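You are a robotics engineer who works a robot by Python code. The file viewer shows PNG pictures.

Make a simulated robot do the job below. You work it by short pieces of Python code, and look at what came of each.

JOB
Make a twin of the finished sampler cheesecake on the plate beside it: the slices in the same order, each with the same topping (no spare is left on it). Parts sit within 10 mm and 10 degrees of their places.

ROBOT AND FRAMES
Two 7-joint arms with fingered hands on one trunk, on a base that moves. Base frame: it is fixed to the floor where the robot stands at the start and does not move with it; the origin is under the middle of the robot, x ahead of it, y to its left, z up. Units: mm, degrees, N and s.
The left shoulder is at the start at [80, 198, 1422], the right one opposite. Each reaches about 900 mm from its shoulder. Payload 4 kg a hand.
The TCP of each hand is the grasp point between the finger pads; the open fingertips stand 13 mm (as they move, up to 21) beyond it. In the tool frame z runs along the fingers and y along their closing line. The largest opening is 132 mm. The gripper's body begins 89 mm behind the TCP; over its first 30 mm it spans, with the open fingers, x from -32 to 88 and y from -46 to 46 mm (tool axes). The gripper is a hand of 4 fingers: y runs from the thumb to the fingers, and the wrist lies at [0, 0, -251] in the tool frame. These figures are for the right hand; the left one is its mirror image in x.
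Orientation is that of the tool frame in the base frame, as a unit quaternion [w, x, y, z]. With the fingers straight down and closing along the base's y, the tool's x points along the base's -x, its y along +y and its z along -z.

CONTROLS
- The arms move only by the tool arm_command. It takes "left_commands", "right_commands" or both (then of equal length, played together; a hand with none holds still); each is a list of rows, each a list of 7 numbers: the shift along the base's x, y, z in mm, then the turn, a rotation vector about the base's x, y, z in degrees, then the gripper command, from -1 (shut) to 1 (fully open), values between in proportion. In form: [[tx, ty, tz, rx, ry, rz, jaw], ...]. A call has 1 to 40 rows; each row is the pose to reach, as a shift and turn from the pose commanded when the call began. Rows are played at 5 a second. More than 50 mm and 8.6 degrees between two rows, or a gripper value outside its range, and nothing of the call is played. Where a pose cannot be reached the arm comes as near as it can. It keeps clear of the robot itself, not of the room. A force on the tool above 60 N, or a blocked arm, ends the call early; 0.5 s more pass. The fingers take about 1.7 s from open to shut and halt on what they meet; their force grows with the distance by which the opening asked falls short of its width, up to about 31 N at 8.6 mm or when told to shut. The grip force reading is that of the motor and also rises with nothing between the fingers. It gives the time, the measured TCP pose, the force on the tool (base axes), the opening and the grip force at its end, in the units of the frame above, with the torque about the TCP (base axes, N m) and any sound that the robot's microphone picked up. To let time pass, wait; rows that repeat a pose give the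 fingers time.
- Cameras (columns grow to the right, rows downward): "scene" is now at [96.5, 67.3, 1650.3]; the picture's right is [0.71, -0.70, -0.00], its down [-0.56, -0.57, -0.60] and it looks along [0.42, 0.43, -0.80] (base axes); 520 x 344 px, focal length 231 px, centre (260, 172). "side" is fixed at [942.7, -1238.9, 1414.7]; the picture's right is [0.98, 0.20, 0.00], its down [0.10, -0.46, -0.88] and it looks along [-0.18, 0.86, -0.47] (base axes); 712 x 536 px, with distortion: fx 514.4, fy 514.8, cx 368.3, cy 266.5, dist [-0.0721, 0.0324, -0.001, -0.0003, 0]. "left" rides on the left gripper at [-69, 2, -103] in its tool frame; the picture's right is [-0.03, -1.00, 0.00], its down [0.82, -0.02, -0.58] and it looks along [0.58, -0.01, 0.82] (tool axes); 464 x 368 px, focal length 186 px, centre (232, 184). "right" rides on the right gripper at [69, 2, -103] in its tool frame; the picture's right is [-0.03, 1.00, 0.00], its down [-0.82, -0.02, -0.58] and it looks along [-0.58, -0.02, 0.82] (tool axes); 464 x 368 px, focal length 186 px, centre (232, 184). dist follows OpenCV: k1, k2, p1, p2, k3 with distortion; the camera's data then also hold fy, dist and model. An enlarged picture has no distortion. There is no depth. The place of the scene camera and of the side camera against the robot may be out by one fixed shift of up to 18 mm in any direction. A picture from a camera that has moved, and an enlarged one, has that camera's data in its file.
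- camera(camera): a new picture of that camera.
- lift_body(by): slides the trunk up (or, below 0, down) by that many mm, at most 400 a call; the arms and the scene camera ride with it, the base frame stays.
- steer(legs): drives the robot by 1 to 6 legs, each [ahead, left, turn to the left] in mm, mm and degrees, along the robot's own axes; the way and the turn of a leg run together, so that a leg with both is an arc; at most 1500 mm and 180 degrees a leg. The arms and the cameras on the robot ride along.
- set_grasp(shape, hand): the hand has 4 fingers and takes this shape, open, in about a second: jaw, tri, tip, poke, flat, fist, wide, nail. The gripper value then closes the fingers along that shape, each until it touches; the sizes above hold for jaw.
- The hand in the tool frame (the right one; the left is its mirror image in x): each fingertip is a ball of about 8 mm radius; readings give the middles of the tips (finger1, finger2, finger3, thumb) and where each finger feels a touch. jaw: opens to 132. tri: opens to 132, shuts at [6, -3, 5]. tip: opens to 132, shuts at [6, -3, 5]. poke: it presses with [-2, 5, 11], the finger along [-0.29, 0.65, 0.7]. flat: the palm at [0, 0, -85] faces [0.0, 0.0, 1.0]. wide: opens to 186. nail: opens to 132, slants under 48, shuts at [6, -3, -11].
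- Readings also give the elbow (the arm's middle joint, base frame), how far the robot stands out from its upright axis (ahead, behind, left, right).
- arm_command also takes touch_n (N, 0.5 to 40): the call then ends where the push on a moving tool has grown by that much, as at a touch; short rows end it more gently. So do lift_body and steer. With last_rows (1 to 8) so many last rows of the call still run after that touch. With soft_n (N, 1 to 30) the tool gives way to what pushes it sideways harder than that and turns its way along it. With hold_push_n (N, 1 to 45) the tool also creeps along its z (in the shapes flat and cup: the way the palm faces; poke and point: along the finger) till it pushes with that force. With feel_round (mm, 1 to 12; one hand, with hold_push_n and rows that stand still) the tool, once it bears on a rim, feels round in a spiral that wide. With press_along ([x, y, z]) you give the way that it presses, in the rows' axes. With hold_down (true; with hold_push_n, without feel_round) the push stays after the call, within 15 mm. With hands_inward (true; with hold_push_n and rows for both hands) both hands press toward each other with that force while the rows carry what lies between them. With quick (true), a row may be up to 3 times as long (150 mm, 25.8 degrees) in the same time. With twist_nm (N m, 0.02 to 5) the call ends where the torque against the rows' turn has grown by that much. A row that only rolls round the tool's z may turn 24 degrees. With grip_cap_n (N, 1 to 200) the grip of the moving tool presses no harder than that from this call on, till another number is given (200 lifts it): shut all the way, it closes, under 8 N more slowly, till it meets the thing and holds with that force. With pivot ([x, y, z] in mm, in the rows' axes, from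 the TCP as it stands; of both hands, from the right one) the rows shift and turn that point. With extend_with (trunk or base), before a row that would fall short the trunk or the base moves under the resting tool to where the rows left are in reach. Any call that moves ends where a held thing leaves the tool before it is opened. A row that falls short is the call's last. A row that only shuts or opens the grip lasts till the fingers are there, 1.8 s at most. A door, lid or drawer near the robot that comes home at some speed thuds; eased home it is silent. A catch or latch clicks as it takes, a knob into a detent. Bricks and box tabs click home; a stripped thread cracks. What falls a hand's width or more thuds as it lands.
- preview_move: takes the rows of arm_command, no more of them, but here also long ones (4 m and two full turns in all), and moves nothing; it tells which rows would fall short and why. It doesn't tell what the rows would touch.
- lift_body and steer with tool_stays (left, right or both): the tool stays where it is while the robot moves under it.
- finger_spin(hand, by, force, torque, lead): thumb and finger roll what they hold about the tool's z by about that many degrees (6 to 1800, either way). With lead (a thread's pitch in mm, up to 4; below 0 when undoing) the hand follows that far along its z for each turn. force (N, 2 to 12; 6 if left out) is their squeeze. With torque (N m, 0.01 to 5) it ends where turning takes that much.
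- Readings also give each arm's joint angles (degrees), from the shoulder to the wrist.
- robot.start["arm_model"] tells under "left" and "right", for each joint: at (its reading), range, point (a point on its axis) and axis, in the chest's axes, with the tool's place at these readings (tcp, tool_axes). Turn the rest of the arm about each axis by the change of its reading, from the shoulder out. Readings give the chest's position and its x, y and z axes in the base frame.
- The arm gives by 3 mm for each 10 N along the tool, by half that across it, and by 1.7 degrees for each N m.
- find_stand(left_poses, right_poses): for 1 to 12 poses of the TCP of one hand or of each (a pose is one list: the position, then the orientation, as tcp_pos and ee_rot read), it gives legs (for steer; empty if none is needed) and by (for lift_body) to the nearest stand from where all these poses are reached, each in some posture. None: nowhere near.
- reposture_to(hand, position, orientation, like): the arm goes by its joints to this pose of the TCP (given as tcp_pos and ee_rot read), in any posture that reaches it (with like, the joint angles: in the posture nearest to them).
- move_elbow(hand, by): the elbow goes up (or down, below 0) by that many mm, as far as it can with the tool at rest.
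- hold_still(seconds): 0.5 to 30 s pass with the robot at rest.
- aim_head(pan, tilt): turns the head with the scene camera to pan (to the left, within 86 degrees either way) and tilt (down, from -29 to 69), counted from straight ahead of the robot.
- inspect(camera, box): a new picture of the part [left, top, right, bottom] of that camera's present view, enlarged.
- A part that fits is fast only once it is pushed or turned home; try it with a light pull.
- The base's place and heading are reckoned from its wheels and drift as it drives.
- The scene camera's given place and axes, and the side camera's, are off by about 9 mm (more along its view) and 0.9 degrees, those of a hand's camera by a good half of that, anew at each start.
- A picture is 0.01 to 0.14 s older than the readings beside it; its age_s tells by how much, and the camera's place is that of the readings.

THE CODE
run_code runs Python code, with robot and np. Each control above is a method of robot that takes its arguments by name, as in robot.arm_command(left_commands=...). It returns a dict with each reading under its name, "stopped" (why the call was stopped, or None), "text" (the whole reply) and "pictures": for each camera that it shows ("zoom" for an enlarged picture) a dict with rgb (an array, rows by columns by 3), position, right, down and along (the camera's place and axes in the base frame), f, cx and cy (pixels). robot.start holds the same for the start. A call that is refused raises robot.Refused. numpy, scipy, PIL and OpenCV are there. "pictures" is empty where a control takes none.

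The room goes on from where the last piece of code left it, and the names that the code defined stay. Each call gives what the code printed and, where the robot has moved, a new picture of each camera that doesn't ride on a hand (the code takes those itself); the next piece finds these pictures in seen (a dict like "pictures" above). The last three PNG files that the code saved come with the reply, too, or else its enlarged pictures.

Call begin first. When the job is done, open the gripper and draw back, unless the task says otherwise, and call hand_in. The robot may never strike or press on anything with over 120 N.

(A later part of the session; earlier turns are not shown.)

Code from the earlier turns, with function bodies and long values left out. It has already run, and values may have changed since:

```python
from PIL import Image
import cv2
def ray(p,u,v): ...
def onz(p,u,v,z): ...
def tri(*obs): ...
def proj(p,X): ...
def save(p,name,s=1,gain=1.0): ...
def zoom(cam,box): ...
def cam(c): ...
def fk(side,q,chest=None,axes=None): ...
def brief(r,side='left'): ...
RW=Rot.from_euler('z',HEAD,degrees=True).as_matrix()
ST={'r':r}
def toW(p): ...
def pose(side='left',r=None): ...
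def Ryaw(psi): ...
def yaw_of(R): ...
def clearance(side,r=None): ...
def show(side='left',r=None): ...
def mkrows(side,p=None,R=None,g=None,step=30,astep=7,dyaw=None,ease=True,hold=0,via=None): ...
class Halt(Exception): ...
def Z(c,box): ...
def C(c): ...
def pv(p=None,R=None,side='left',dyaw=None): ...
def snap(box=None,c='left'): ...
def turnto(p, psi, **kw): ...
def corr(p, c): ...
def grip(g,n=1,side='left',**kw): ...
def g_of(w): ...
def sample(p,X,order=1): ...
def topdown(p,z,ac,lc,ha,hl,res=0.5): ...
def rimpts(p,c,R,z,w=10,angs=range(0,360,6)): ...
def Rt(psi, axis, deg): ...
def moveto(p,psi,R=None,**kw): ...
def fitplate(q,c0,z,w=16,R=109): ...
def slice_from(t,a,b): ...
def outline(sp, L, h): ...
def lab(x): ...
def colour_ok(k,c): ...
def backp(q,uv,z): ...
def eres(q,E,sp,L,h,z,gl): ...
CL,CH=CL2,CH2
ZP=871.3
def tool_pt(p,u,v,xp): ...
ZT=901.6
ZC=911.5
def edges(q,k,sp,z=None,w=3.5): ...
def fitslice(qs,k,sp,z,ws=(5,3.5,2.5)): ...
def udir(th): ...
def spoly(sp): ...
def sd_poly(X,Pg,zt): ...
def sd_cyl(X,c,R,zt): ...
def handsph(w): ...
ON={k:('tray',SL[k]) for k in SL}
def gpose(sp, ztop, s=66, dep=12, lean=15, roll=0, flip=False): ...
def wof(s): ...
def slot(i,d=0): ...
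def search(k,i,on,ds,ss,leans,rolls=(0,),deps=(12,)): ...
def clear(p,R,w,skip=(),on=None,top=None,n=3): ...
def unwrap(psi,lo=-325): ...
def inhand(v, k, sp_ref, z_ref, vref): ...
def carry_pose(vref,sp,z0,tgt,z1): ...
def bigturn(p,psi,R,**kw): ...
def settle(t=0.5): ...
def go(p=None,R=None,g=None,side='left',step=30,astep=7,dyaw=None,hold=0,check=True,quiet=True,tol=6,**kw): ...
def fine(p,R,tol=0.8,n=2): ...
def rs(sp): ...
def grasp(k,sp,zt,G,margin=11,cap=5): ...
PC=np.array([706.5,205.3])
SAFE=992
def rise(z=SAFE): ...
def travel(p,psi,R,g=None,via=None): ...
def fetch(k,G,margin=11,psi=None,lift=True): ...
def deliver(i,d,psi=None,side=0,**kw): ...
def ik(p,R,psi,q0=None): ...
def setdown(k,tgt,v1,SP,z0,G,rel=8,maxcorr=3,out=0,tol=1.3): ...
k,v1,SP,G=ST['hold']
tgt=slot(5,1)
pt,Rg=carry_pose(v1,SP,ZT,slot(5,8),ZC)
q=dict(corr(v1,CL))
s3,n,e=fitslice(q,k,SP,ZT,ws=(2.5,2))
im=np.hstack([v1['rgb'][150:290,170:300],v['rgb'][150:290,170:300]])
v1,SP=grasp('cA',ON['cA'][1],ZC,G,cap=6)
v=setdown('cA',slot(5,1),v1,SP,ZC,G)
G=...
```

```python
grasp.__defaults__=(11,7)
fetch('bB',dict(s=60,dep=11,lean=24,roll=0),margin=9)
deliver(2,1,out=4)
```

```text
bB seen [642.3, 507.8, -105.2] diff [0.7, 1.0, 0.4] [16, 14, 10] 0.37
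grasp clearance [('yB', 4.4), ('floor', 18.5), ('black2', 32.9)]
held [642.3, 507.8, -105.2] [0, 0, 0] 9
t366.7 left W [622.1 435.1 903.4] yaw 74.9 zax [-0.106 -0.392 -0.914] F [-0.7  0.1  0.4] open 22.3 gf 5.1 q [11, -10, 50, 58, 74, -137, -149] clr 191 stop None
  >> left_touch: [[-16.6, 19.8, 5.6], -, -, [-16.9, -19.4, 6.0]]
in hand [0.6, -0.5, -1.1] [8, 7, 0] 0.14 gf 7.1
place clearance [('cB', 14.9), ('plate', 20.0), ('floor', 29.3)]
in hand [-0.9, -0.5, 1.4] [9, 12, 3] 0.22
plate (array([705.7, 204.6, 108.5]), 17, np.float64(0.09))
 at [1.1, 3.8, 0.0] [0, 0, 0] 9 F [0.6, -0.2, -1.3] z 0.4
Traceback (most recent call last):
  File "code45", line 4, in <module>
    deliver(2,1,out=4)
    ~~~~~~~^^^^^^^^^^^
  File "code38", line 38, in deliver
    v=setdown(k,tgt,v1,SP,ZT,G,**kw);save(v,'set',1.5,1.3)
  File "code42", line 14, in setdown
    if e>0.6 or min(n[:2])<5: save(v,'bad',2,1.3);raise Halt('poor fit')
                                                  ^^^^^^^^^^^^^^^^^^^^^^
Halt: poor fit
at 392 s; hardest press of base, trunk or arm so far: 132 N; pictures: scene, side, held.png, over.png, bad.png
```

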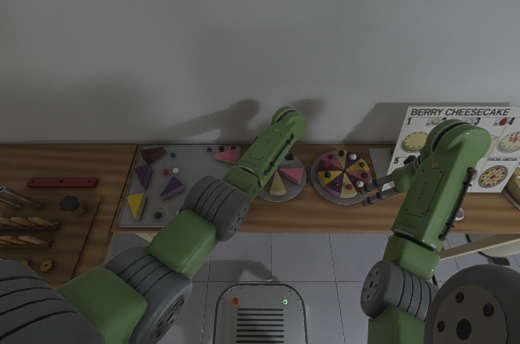

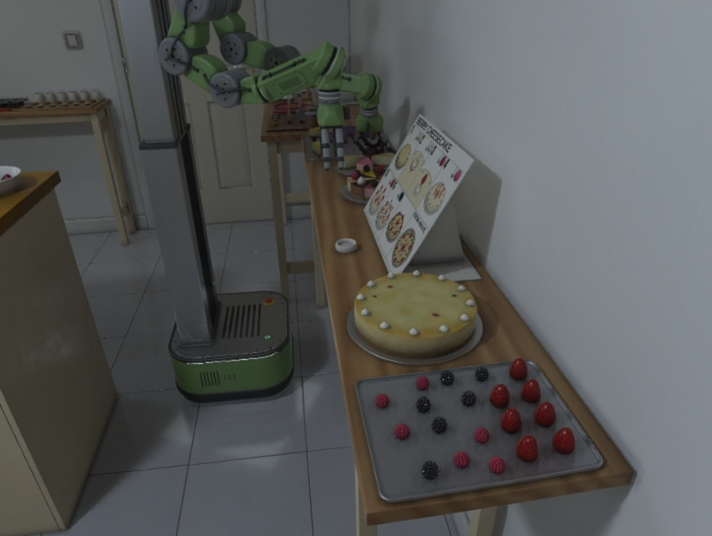

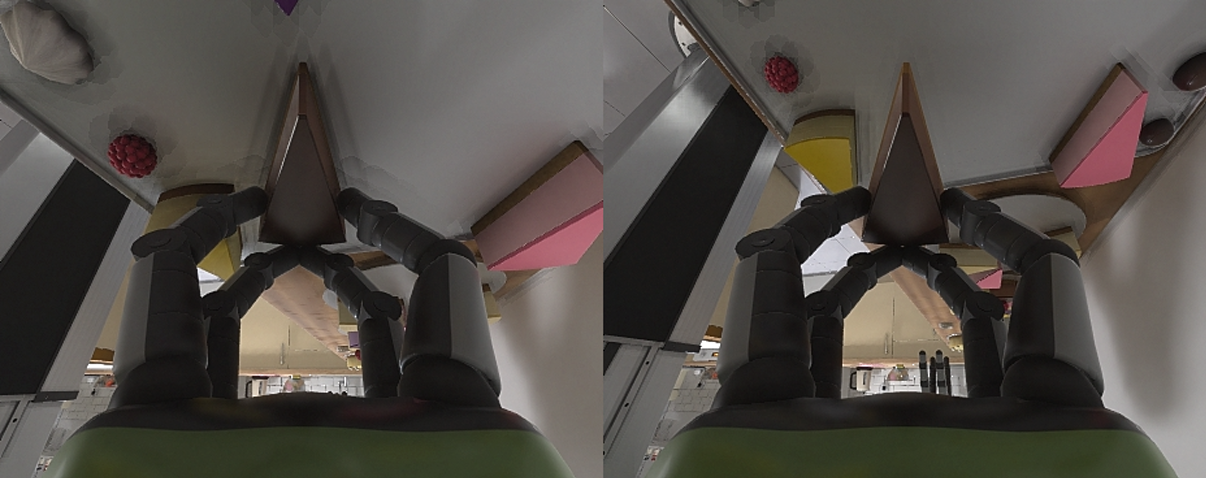

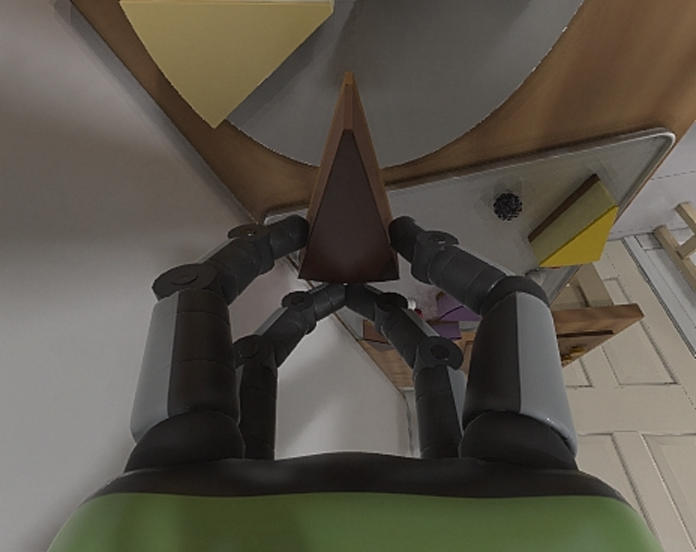

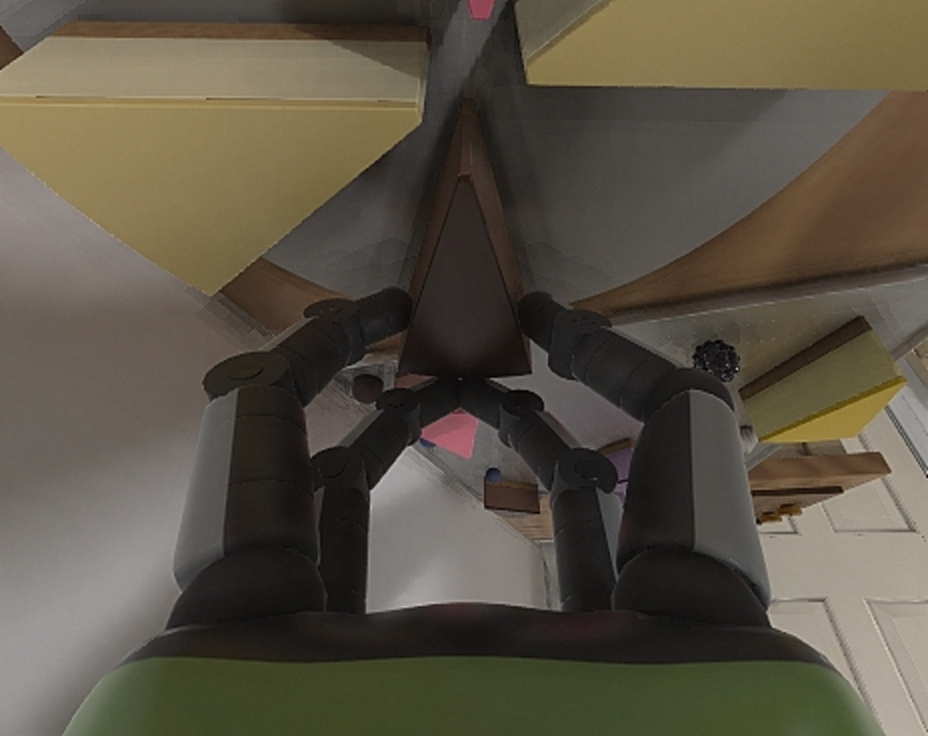

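```python
def from_corners(v,t,a,b,z,s=2):
    q=corr(v,CL);T,A,B=[onz(q,u/s,w/s,z) for u,w in (t,a,b)]
    m=(A+B)/2-T;th=np.degrees(np.arctan2(m[1],m[0]));u=udir(th)
    print('  corners: length',np.linalg.norm(m).round(1),'width',np.linalg.norm(A-B).round(1))
    return np.r_[((T-u*5)+((A+B)/2-u*81.9))[:2]/2,th]
def release(k,tgt,G,rel=8):
    w=wof(G['s'])/np.cos(np.radians(G['roll']))
    grip(g_of(w+rel),n=3);settle()
    p0,Ra=pose();go(p0+[0,0,28],Ra,step=7);go(p0+[0,0,70],Ra)
    v=snap();sp,n,e=fitslice(corr(v,CL),k,tgt,ZC,ws=(4,3,2.5));print('set',rs(sp),'off',rs(sp-tgt),n,e)
    ON[k]=('plate',sp);return v
k,v1,SP,G=ST['hold'];tgt=slot(2,1)
v=snap();sp=from_corners(v,(464,177),(398,375),(531,373),ZC);print(rs(sp-tgt), onz(corr(v,CL),467/2,97/2,ZP).round(1), (np.r_[tgt[:2],0]+udir(tgt[2])*5).round(1))
if np.abs(sp-tgt).max()<7:
    p2,R2=carry_pose(v,sp,ZC,tgt,ZC);go(p2,R2,check=False,step=2,astep=1);print((pose()[0]-p2).round(1));fine(p2,R2,tol=1.2,n=1)
    v=release(k,tgt,G);save(v,'set',2,1.4)
```

```text
corners: length 79.9 width 51.4
[4.4, 6.1, 0.8] [713.2 221.7 871.3] [709.1 213.9   0. ]
[ 2.1  1.2 -1.3]
set [703.3, 209.7, 72.3] off [-4.3, 0.6, -1.2] [5, 3, 7] 0.21
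at 402 s; hardest press of base, trunk or arm so far: 132 N; pictures: scene, side, set.png
```

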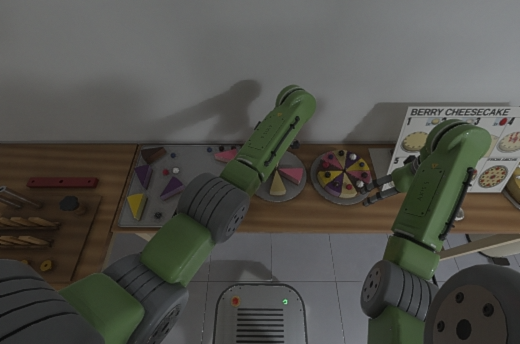

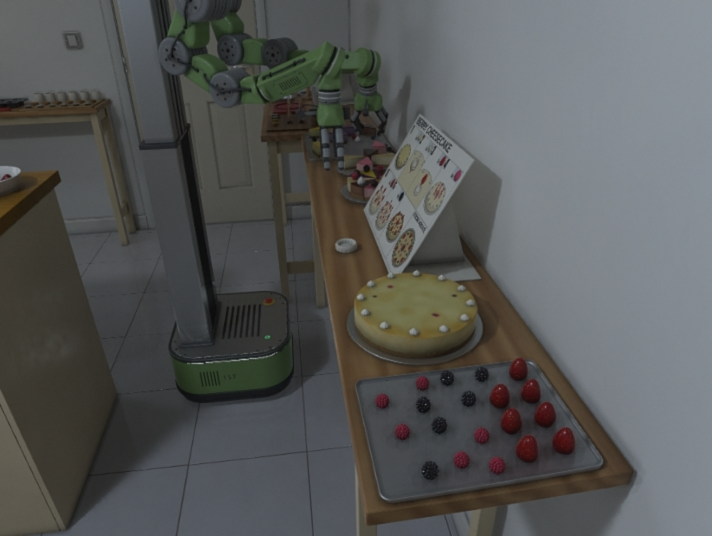

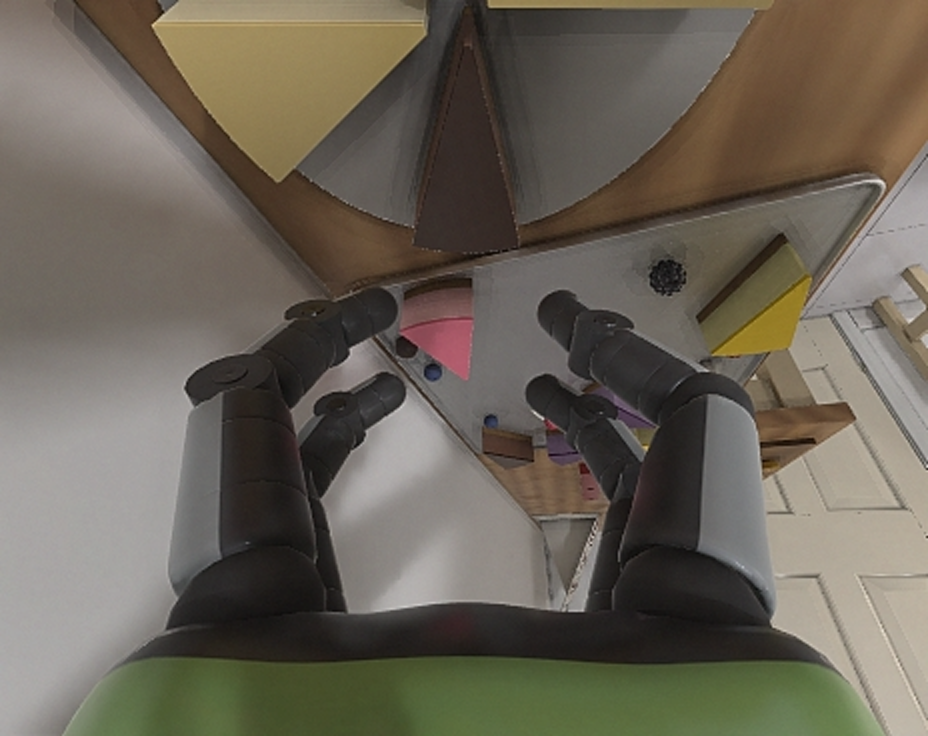

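```python
SLOT={'pB':7,'cB':0,'cA':5,'bB':2,'yA':3,'vA':4,'bA':6,'yB':8,'vB':9,'pA':1}
def overlay(q,name=None,z=ZC,half=135,res=0.35,tops=False):
    im=np.clip(topdown(q,z,PC[0],PC[1],half,half,res)*1.45,0,255).astype(np.uint8).copy()
    f=lambda X:np.int32(np.c_[(PC[1]+half-X[:,1])/res,(PC[0]+half-X[:,0])/res]*8)
    for i in range(10): cv2.polylines(im,[f(spoly(slot(i,0.5)))],True,(0,255,0),1,cv2.LINE_AA,3)
    if name: Image.fromarray(im).save(name+'.png')
    return im
def report(qs,ws=(5,3.5,2.5),upd=True):
    for k,(wh,sp) in ON.items():
        if wh!='plate': continue
        s2,n,e=fitslice(qs,k,sp,ZC,ws);t=slot(SLOT[k]);u=udir(t[2])[:2];vv=np.array([-u[1],u[0]])
        c=s2[:2]+udir(s2[2])[:2]*56-t[:2]-u*56
        print(k,SLOT[k],'radial %.1f side %.1f (point %.1f) turn %.1f'%(c@u,c@vv,(s2-t)[:2]@vv,(s2[2]-t[2]+180)%360-180),n,e)
        if upd and min(n[:2])>=5 and e<0.5: ON[k]=('plate',s2)
def headlook():
    return corr(Z('scene',[232,135,325,215]),CH)
travel([700,212,1030],-180,Ryaw(-180),g=g_of(110))
v=snap([120,0,344,178]);q1=corr(v,CL);report(q1)
travel([670,450,SAFE],-180,Ryaw(-180))
q2=headlook();report(q2,upd=False)
save(np.hstack([overlay(q1),overlay(q2)]),'ov')
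```

```text
cB 0 radial -0.3 side -0.1 (point -0.3) turn 0.3 [13, 13, 0] 0.06
cA 5 radial 1.8 side -0.3 (point -0.4) turn 0.0 [17, 17, 10] 0.15
bB 2 radial -0.3 side 4.5 (point 4.6) turn -0.0 [0, 16, 9] 0.08
pB 7 radial 1.7 side -1.3 (point -1.4) turn 0.1 [17, 17, 10] 0.22
cB 0 radial 1.5 side 1.1 (point 0.7) turn 0.4 [17, 17, 10] 0.19
cA 5 radial 2.1 side -1.2 (point -1.2) turn 0.0 [17, 17, 4] 0.06
bB 2 radial 0.8 side 4.8 (point 4.6) turn 0.2 [1, 12, 10] 0.12
pB 7 radial 1.3 side -1.5 (point -1.6) turn 0.1 [17, 17, 10] 0.1
at 412 s; hardest press of base, trunk or arm so far: 132 N; pictures: scene, side, ov.png
```

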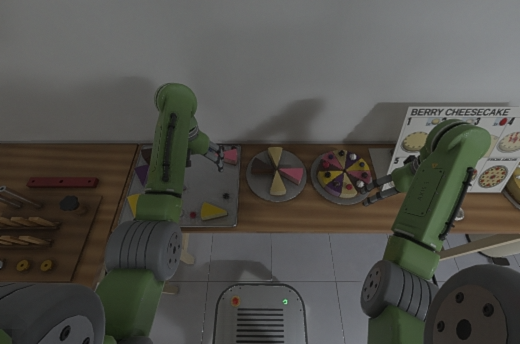

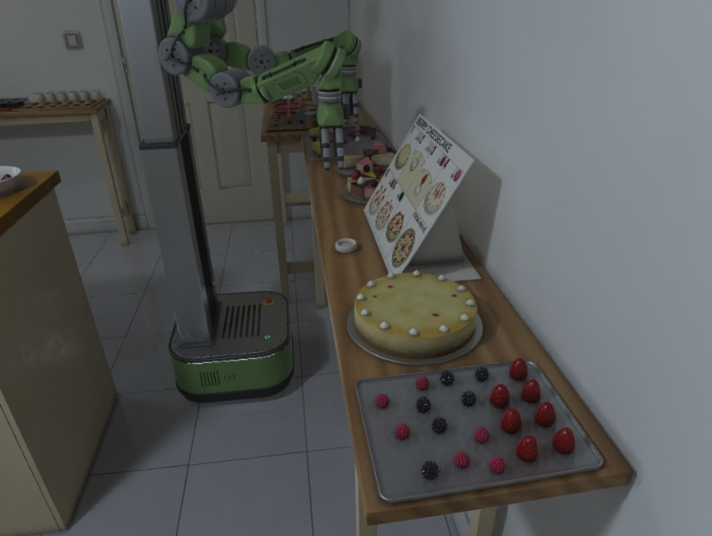

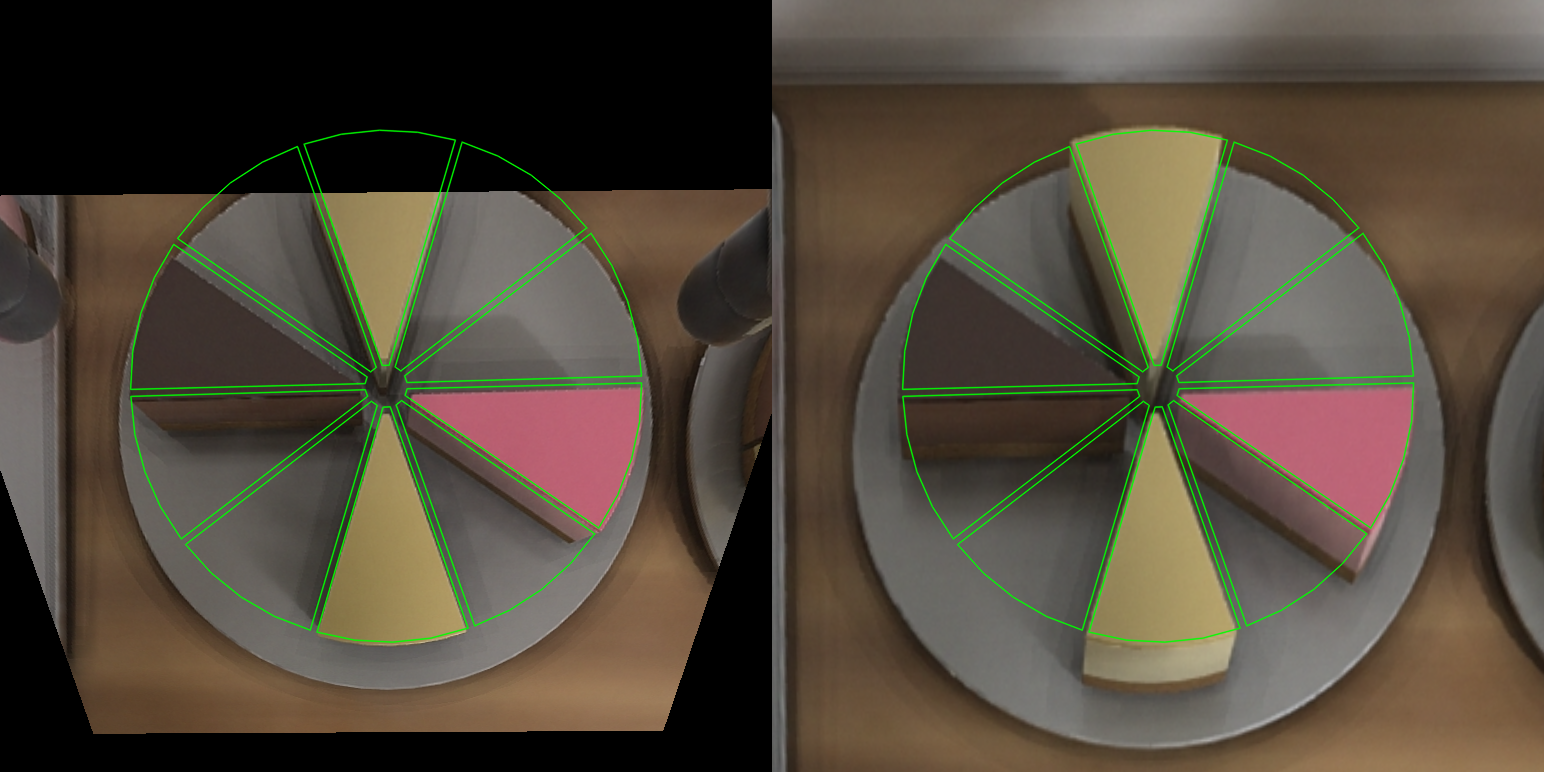

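```python
t=slot(2);ON['bB']=('plate',np.r_[t[:2]+udir(t[2]+90)[:2]*4.6+udir(t[2])[:2]*0.3,t[2]])
k='bB';G=dict(s=63,dep=12,lean=8,roll=0);sp=ON[k][1]
p,R,ps=gpose(sp,ZC,**G);travel(p+[0,0,75],unwrap(ps),R,g=g_of(wof(63)+11))
v1,SP=grasp(k,sp,ZC,G,cap=6)
print('hand off',(pose()[0]-p).round(1))
p2,R2,_=gpose(slot(2,1),ZC,**G);p2[2]+=1
go(p2,R2,step=1.5,check=False);fine(p2,R2,tol=0.9,n=3);print((pose()[0]-p2).round(1))
v=release(k,slot(2,1),G);ON[k]=('plate',slot(2,1))
travel([640,560,SAFE],-165,Ryaw(-165))
q2=headlook();report(q2,upd=False);overlay(q2,'ov');
for G in [dict(s=62,dep=12,lean=10,roll=0),dict(s=66,dep=12,lean=8,roll=0)]:
  for d in (30,34,38):
    p,R,ps=gpose(ON['yA'][1],ZT,**G);a_=clear(p,R,wof(G['s'])+10,skip=('yA',),n=1),ik(p+[0,0,90],R,unwrap(ps))
    p,R,ps=gpose(slot(3,d),ZC,**G);print(G,d,a_,clear(p,R,wof(G['s'])+8,skip=('yA',),n=2),ik(p+[0,0,80],R,unwrap(ps)))
```

```text
grasp clearance [('plate', 17.9), ('cB', 21.0), ('floor', 27.2)]
held [706.2, 209.7, 74.3] [2, 3, 4] 0.2
t430.2 left W [726.2 288.  906.5] yaw -106.1 zax [ 0.03   0.131 -0.991] F [ 0.2 -0.8 -0.2] open 23.9 gf 4.3 q [-23, 15, 55, 16, 26, -106, 41] clr 180 stop None
  >> left_touch: [[-16.5, 20.9, 5.0], -, -, [-16.9, -20.2, 5.6]]
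hand off [ 0.4  1.4 -0.5]
[-0.5  0.7  1.1]
set [708.5, 209.9, 73.7] off [0.9, 0.8, 0.2] [5, 5, 10] 0.25
cB 0 radial 1.5 side 1.1 (point 0.9) turn 0.2 [17, 17, 10] 0.14
cA 5 radial 2.1 side -1.2 (point -1.2) turn 0.1 [17, 17, 4] 0.07
bB 2 radial 2.6 side 0.5 (point 0.1) turn 0.4 [3, 11, 10] 0.14
pB 7 radial 1.3 side -1.5 (point -1.5) turn 0.1 [17, 17, 10] 0.1
{'s': 62, 'dep': 12, 'lean': 10, 'roll': 0} 30 ([('vA', 10.4)], ([34, -31, 90, 45, 41, -115, -71], 0.0)) [('bB', 0.8), ('plate', 17.9)] ([-23, 0, 73, 27, 43, -135, 91], 0.0)
{'s': 62, 'dep': 12, 'lean': 10, 'roll': 0} 34 ([('vA', 10.4)], ([34, -31, 90, 45, 41, -115, -71], 0.0)) [('bB', 4.4), ('plate', 17.9)] ([-22, -1, 73, 27, 43, -135, 91], 0.0)
{'s': 62, 'dep': 12, 'lean': 10, 'roll': 0} 38 ([('vA', 10.4)], ([34, -31, 90, 45, 41, -115, -71], 0.0)) [('bB', 8.1), ('plate', 17.9)] ([-22, -1, 74, 27, 43, -136, 91], 0.0)
{'s': 66, 'dep': 12, 'lean': 8, 'roll': 0} 30 ([('vA', 7.5)], ([33, -28, 89, 42, 42, -117, -69], 0.0)) [('bB', 5.3), ('plate', 17.9)] ([-22, -3, 75, 28, 43, -134, 89], 0.0)
{'s': 66, 'dep': 12, 'lean': 8, 'roll': 0} 34 ([('vA', 7.5)], ([33, -28, 89, 42, 42, -117, -69], 0.0)) [('bB', 9.0), ('plate', 17.9)] ([-21, -3, 75, 28, 43, -134, 89], 0.0)
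{'s': 66, 'dep': 12, 'lean': 8, 'roll': 0} 38 ([('vA', 7.5)], ([33, -28, 89, 42, 42, -117, -69], 0.0)) [('bB', 12.7), ('plate', 18.0)] ([-21, -4, 76, 29, 43, -134, 89], 0.0)
at 448 s; hardest press of base, trunk or arm so far: 132 N; pictures: scene, side, ov.png
```

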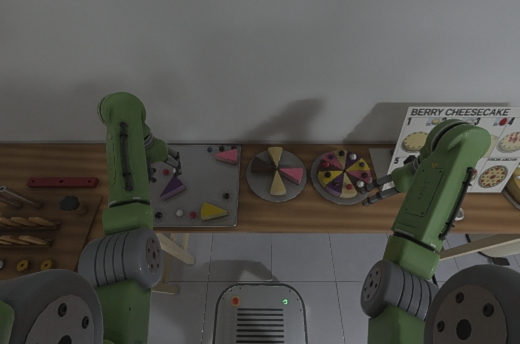

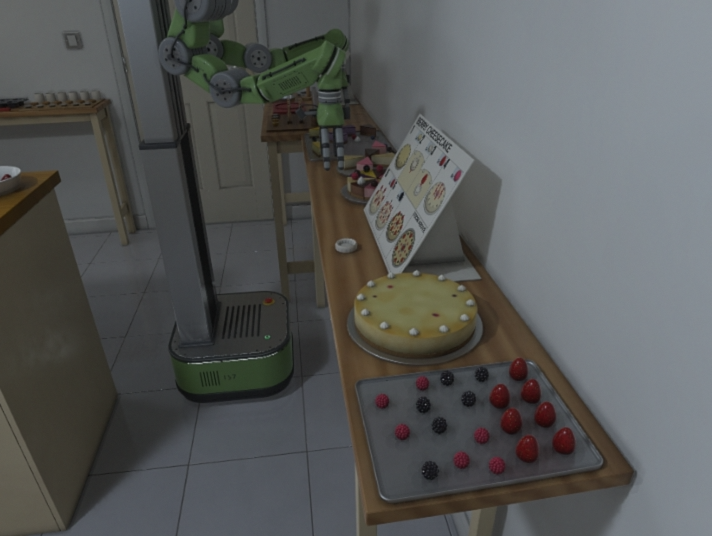

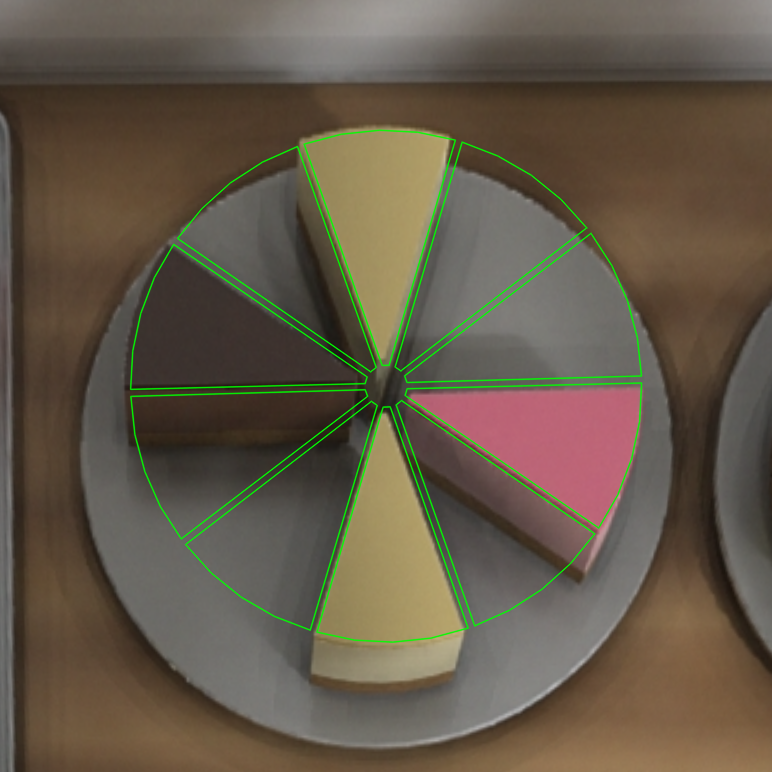

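```python
grasp.__defaults__=(11,8)
def deliver(i,d,psi=None,side=0,**kw):
    k,v1,SP,G=ST['hold'];tgt=slot(i,d);tgt[:2]+=udir(tgt[2]+90)[:2]*side
    pt,Rg=carry_pose(v1,SP,ZT,tgt,ZC);psi=unwrap(tgt[2]+(0 if G.get('flip') else 180)) if psi is None else psi
    print('place clearance',clear(pt,Rg,wof(G['s'])+6,skip=(k,)))
    travel(pt+[0,0,72],psi,Rg)
    v=snap();s3,n,e=inhand(v,k,SP,ZT,v1);print('in hand',rs(s3-SP),n,e);save(np.hstack([v1['rgb'],v['rgb']]),'over',1.3,1.3)
    try: pl=fitplate(corr(v,CL),PC,ZP,w=8,R=110);print('plate',pl)
    except Exception as ex: pl=None;print('plate fit failed')
    if np.abs(s3-SP).max()>5 or e>0.9: raise Halt('slice moved in the hand')
    if pl is None or np.abs(pl[0][:2]-PC).max()>4: raise Halt('plate?')
    go(pt+[0,0,50],Rg,step=12);fine(pt+[0,0,50],Rg,tol=1.2,n=1)
    v=setdown(k,tgt,v1,SP,ZT,G,**kw);save(v,'set',1.5,1.3)
G=dict(s=65,dep=12,lean=3,roll=0)
p,R,ps=gpose(ON['yA'][1],ZT,**G);print(clear(p,R,wof(65)+10,skip=('yA',)),ik(p+[0,0,90],R,unwrap(ps)))
fetch('yA',G,margin=10)
deliver(3,30,side=1,rel=7,tol=2,maxcorr=2)
```

```text
[('vA', 8.0), ('floor', 17.3), ('vB', 27.5)] ([32, -21, 86, 38, 44, -124, -64], 0.0)
yA seen [522.4, 659.2, 14.4] diff [-1.0, 0.5, -0.4] [17, 17, 10] 0.04
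grasp clearance [('vA', 8.8), ('floor', 17.3), ('vB', 27.7)]
held [523.2, 658.5, 14.7] [17, 17, 8] 0.1
t460.1 left W [602.3 680.3 895. ] yaw -165.4 zax [ 0.051  0.009 -0.999] F [-0.1  0.7  0.2] open 24.0 gf 8.3 q [33, -17, 67, 44, 38, -112, -72] clr 170 stop None
  >> left_touch: [[-16.3, 21.1, 4.5], -, -, [-16.2, -20.7, 4.5]]
in hand [0.0, 0.0, 0.0] [17, 16, 7] 0.2 gf 8.3
place clearance [('bB', 3.4), ('plate', 17.3), ('floor', 26.6)]
in hand [-0.2, -0.1, 0.1] [12, 17, 3] 0.1
plate (array([707. , 204.1, 109.9]), 11, np.float64(0.15))
 at [0.9, 0.3, -0.2] [17, 17, 10] 0.09 F [-0.4, 0.3, -0.2] z 0.8
set [694.2, 236.2, 109.4] off [-0.4, 0.1, -0.1] [17, 17, 10] 0.08
at 485 s; hardest press of base, trunk or arm so far: 132 N; pictures: scene, side, held.png, over.png, set.png
```

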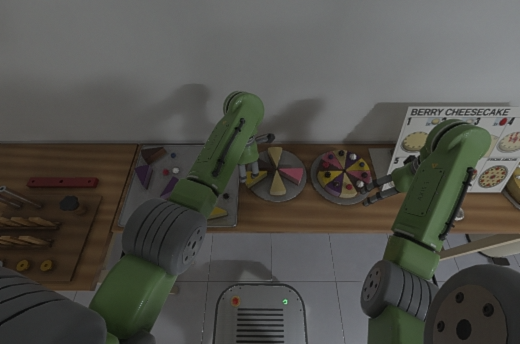

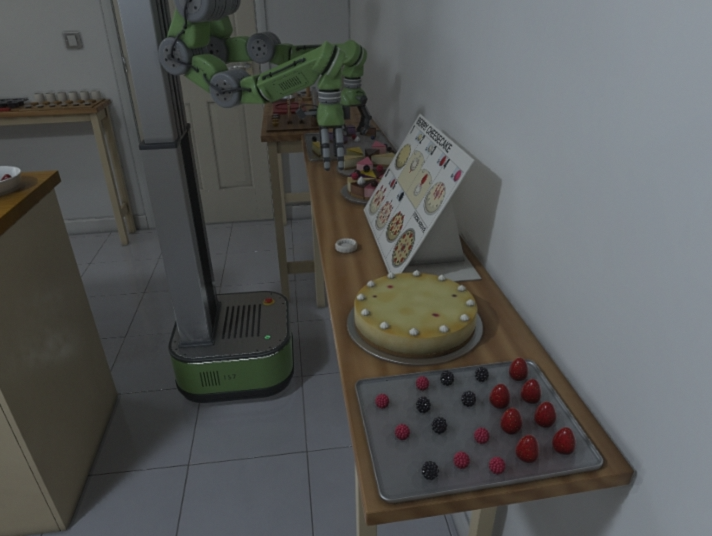

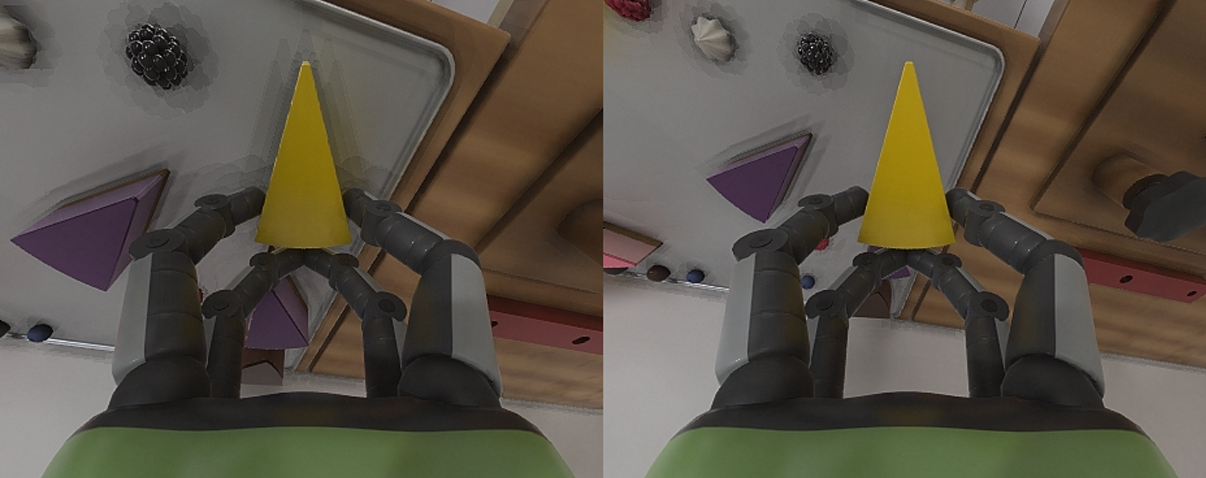

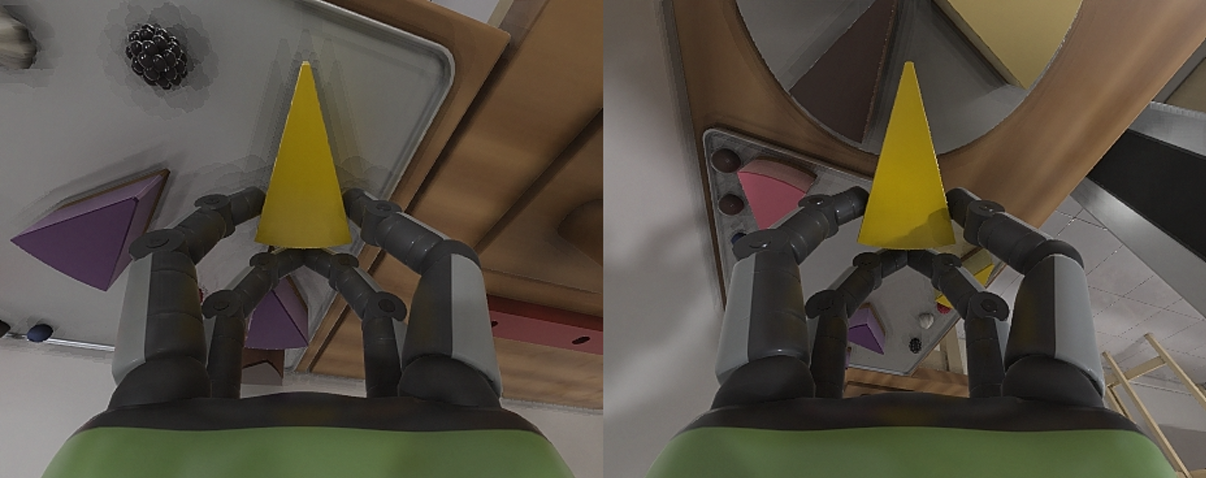

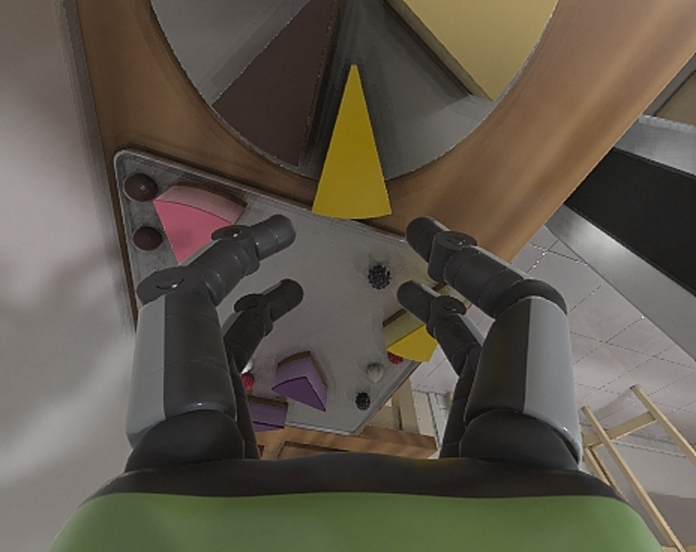

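```python
def push(k,dfin=1.0,lean=3,dep=18,w=16,fit=True,flip=False):
    sp=ON[k][1];i=SLOT[k];tgt=slot(i,dfin);sb=np.sqrt(94.3**2-(w/2+8)**2)
    p,R,ps=gpose(sp,ZC,s=sb+5,dep=dep,lean=lean,flip=flip);print('push clearance',clear(p,R,w,skip=(k,)))
    go(p+[0,0,50],R,g=g_of(w));fine(p+[0,0,50],R,tol=1.2,n=1)
    go(p,R,step=7,touch_n=3)
    if ST['stop']: raise Halt('touch on the way down')
    fine(p,R,tol=1.0,n=1)
    p1,R1,_=gpose(slot(i,dfin+5),ZC,s=sb,dep=dep,lean=lean,flip=flip)
    go(p1,R1,step=2.5,astep=0.5,touch_n=5)
    if ST['stop']: raise Halt('push resisted')
    for it in range(3):
        v=snap();s2,n,e=fitslice(corr(v,CL),k,slot(i,dfin+5 if it==0 else dfin),ZC,ws=(5,3.5,2.5))
        u=udir(tgt[2]);d=(s2-tgt)[:2]
        p0,Ra=pose();p2,_,_=gpose(tgt,ZC,s=sb,dep=dep,lean=lean,flip=flip);rem=(p0-p2)@u
        print(' radial %.1f side %.1f turn %.1f'%(d@u[:2],d@udir(tgt[2]+90)[:2],s2[2]-tgt[2]),n,e,'hand still to go %.1f'%rem,'F',(RW.T@np.array(ST['r']['left_ft_force'])).round(1))
        good=fit and e<0.5 and min(n[:2])>=6
        if good: rem=np.clip(d@u[:2],rem-2.5,rem+2.5)
        if rem<1.0: break
        go(p0-u*(rem-0.3),Ra,step=1.5,touch_n=5,check=False)
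        if ST['stop']: break
    save(v,'pushed',1.5,1.3)
    p0,Ra=pose();go(p0+u*6,Ra,step=3,check=False);go(p0+u*6+[0,0,75],Ra,step=20)
    ON[k]=('plate',tgt);v=snap();report(corr(v,CL));save(v,'after',1.5,1.3)
push('yA')
```

```text
push clearance [('black2', 17.5), ('floor', 21.2), ('plate', 21.6)]
 radial 2.7 side -0.4 turn 0.9 [14, 15, 9] 0.5 hand still to go 3.8 F [0.4 0.5 0.6]
 radial 0.6 side -1.2 turn 0.9 [14, 15, 9] 0.62 hand still to go 0.7 F [-0.1 -0.3 -1.3]
cB 0 radial -0.3 side -0.1 (point -0.3) turn 0.3 [0, 0, 0] 9
cA 5 radial 0.8 side -1.9 (point -1.8) turn -0.1 [0, 11, 6] 0.03
yA 3 radial 3.5 side 0.8 (point 0.2) turn 0.7 [16, 16, 10] 0.15
bB 2 radial 3.4 side 5.3 (point 4.5) turn 0.9 [16, 0, 9] 0.09
pB 7 radial 1.7 side -1.3 (point -1.4) turn 0.1 [0, 0, 0] 9
at 500 s; hardest press of base, trunk or arm so far: 132 N; pictures: scene, side, pushed.png, after.png
```

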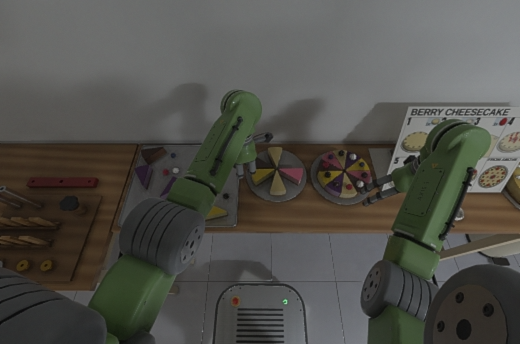

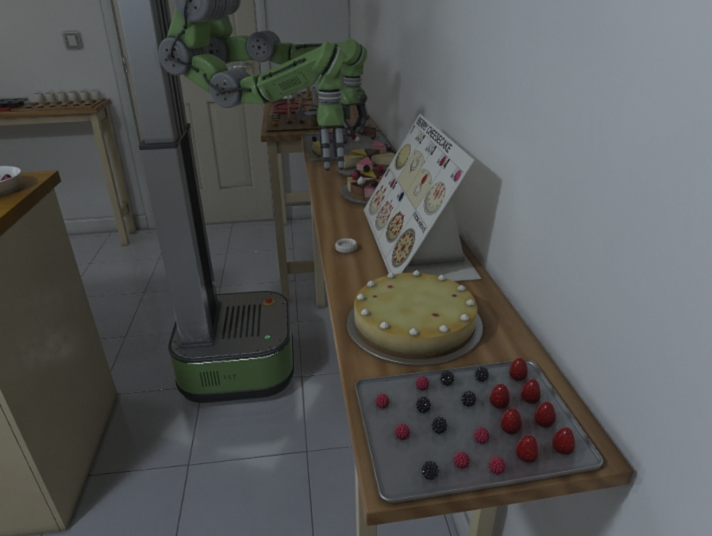

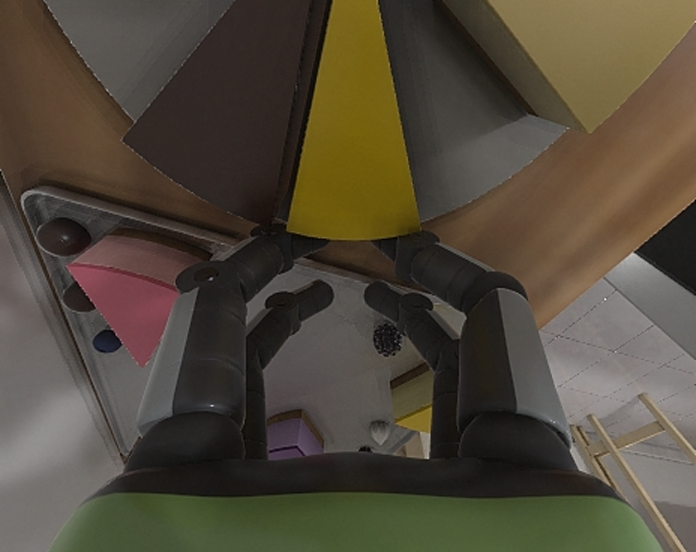

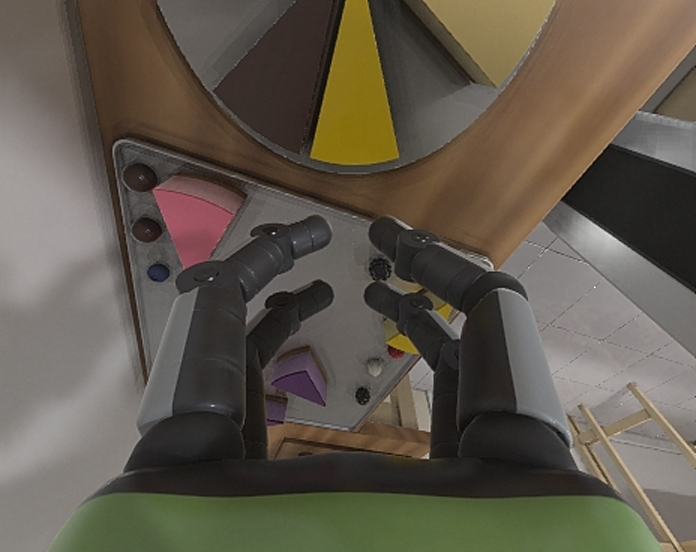

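```python
G=dict(s=65,dep=12,lean=4,roll=0)
p,R,ps=gpose(ON['vA'][1],ZT,**G);print(clear(p,R,wof(65)+10,skip=('vA',)),ik(p+[0,0,90],R,unwrap(ps)))
p,R,ps=gpose(slot(4,31),ZC,**G);print(clear(p,R,wof(65)+8,skip=('vA',)),ik(p+[0,0,80],R,unwrap(ps)))
fetch('vA',G,margin=10)
q2=headlook();report(q2);overlay(q2,'ov')
```

```text
[('bA', 8.3), ('floor', 17.3), ('rasp1', 22.3)] ([27, 12, 75, 5, 35, -107, -65], 0.0)
[('yA', 3.6), ('cA', 5.2), ('plate', 17.9)] ([-27, -17, 98, 13, 41, -121, 124], 0.0)
vA seen [636.2, 665.2, 17.0] diff [-0.3, 1.5, -0.4] [17, 16, 6] 0.13
grasp clearance [('bA', 8.0), ('floor', 17.3), ('rasp1', 23.2)]
held [637.4, 664.9, 17.0] [12, 11, 0] 0.06
t518.3 left W [715.7 689.2 896. ] yaw -163.0 zax [ 0.065  0.022 -0.998] F [-0.1  0.7 -0.2] open 24.1 gf 6.1 q [26, 13, 52, 23, 32, -101, -68] clr 213 stop None
  >> left_touch: [[-17.0, 21.9, 4.6], -, -, [-16.7, -21.3, 5.9]]
in hand [-0.4, 0.1, -0.0] [15, 13, 0] 0.03 gf 7.8
cB 0 radial 1.5 side 1.1 (point 0.8) turn 0.4 [17, 17, 10] 0.17
cA 5 radial 2.0 side -1.2 (point -1.2) turn 0.1 [17, 17, 4] 0.07
yA 3 radial 2.7 side 1.2 (point 0.6) turn 0.6 [17, 17, 10] 0.07
bB 2 radial 2.5 side 1.0 (point 0.6) turn 0.4 [4, 8, 10] 0.17
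pB 7 radial 1.3 side -1.4 (point -1.5) turn 0.1 [17, 17, 10] 0.1
at 522 s; hardest press of base, trunk or arm so far: 132 N; pictures: scene, side, hover.png, held.png, ov.png
```

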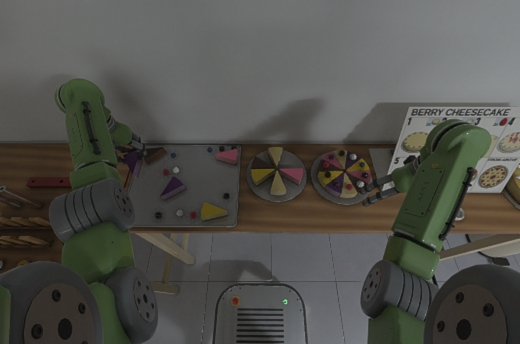

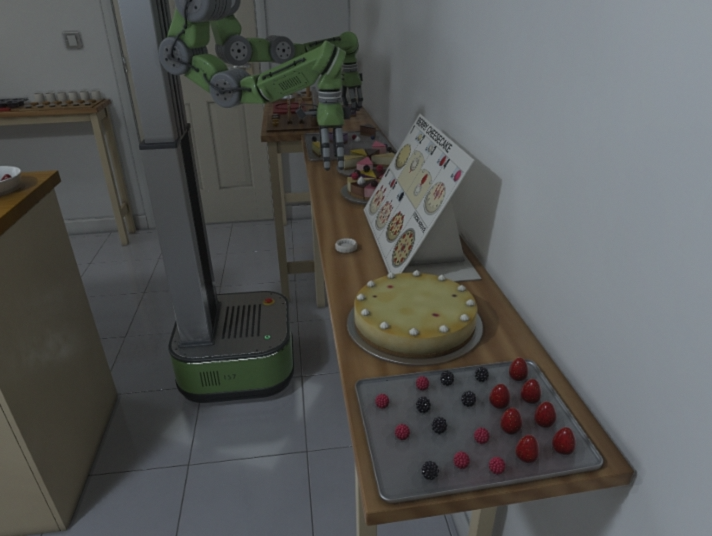

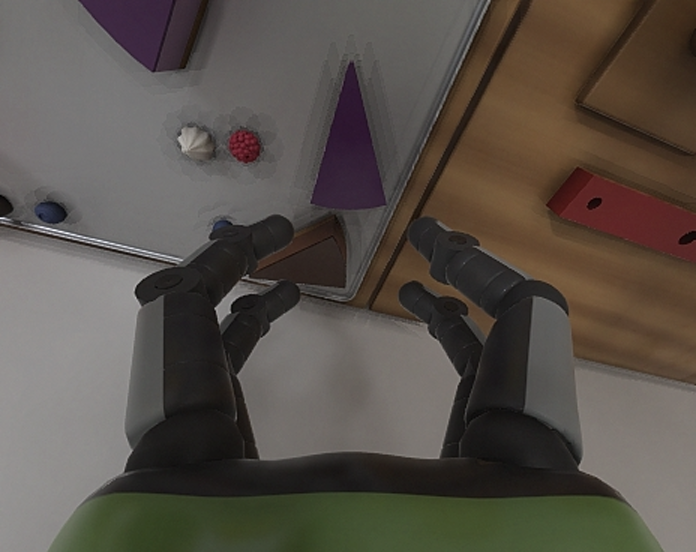

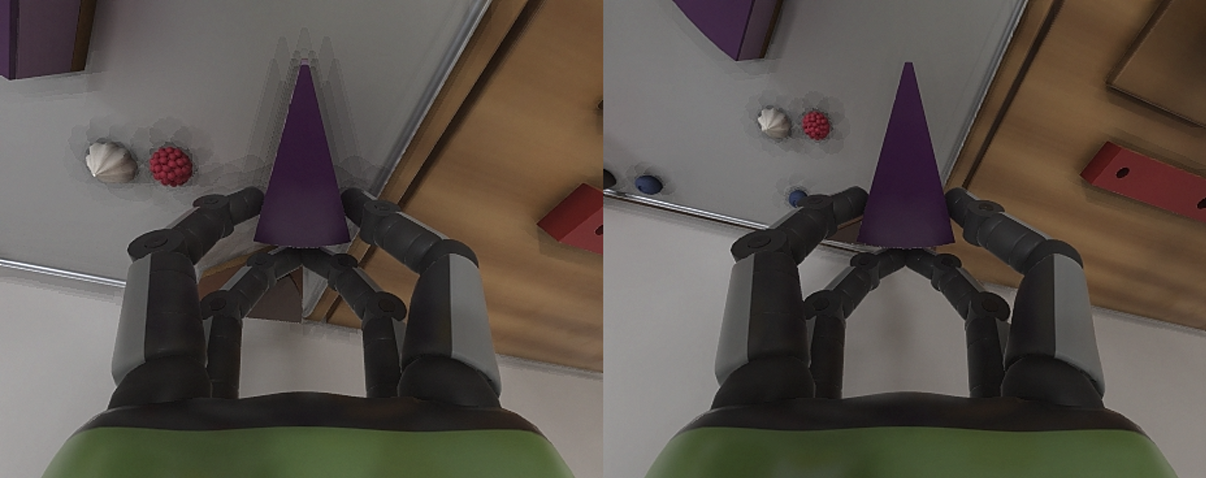

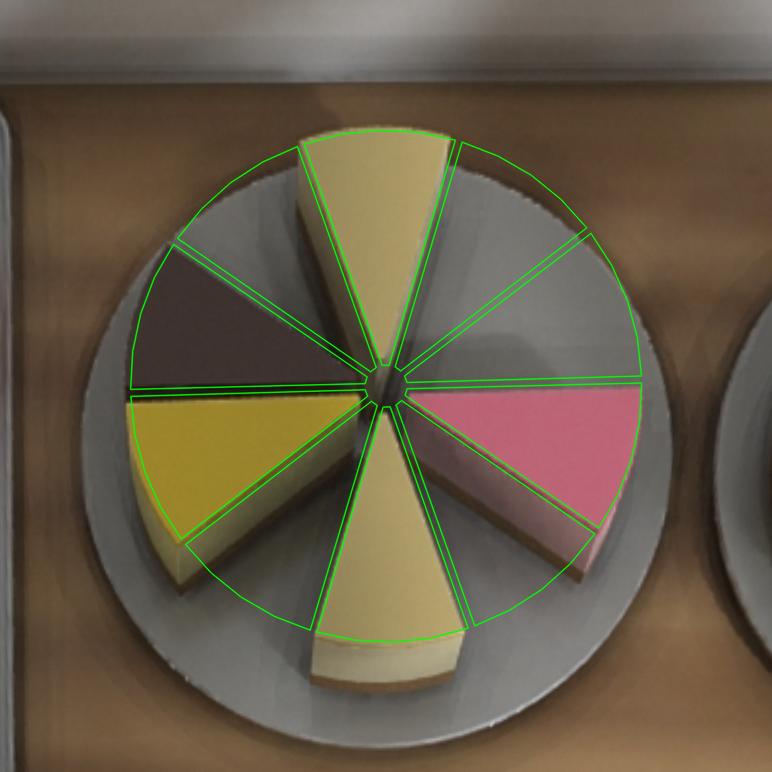

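```python
deliver(4,33,rel=7,tol=2,maxcorr=2)
push('vA',dfin=1.0)
```

```text
place clearance [('yA', 5.1), ('cA', 5.9), ('plate', 18.0)]
in hand [-0.3, 0.1, 0.0] [10, 17, 2] 0.09
plate (array([707.6, 205.2, 110.5]), 7, np.float64(0.03))
 at [1.5, 0.3, 0.1] [10, 12, 0] 0.07 F [-0.4, -0.6, -0.7] z -0.1
set [675.4, 226.4, 145.4] off [-1.4, 0.7, -0.1] [17, 13, 3] 0.11
push clearance [('floor', 21.2), ('plate', 25.0), ('yA', 36.9)]
 radial 2.8 side -1.9 turn 0.3 [14, 0, 2] 0.04 hand still to go 5.3 F [-0.4 -0.2 -0.2]
 radial -1.0 side -2.3 turn 0.8 [14, 14, 6] 0.05 hand still to go 0.9 F [-0.1 -0.3  0. ]
cB 0 radial 1.5 side 1.1 (point 0.8) turn 0.4 [0, 0, 0] 9
cA 5 radial 1.4 side -1.0 (point -0.8) turn -0.2 [12, 16, 10] 0.17
yA 3 radial 2.2 side 1.2 (point 0.4) turn 0.9 [16, 12, 10] 0.06
bB 2 radial 2.0 side 4.7 (point 3.7) turn 1.0 [11, 0, 4] 0.1
pB 7 radial 1.3 side -1.4 (point -1.5) turn 0.1 [0, 0, 0] 9
vA 4 radial 1.7 side -1.5 (point -2.1) turn 0.7 [16, 15, 10] 0.2
at 563 s; hardest press of base, trunk or arm so far: 132 N; pictures: scene, side, set.png, pushed.png, after.png
```

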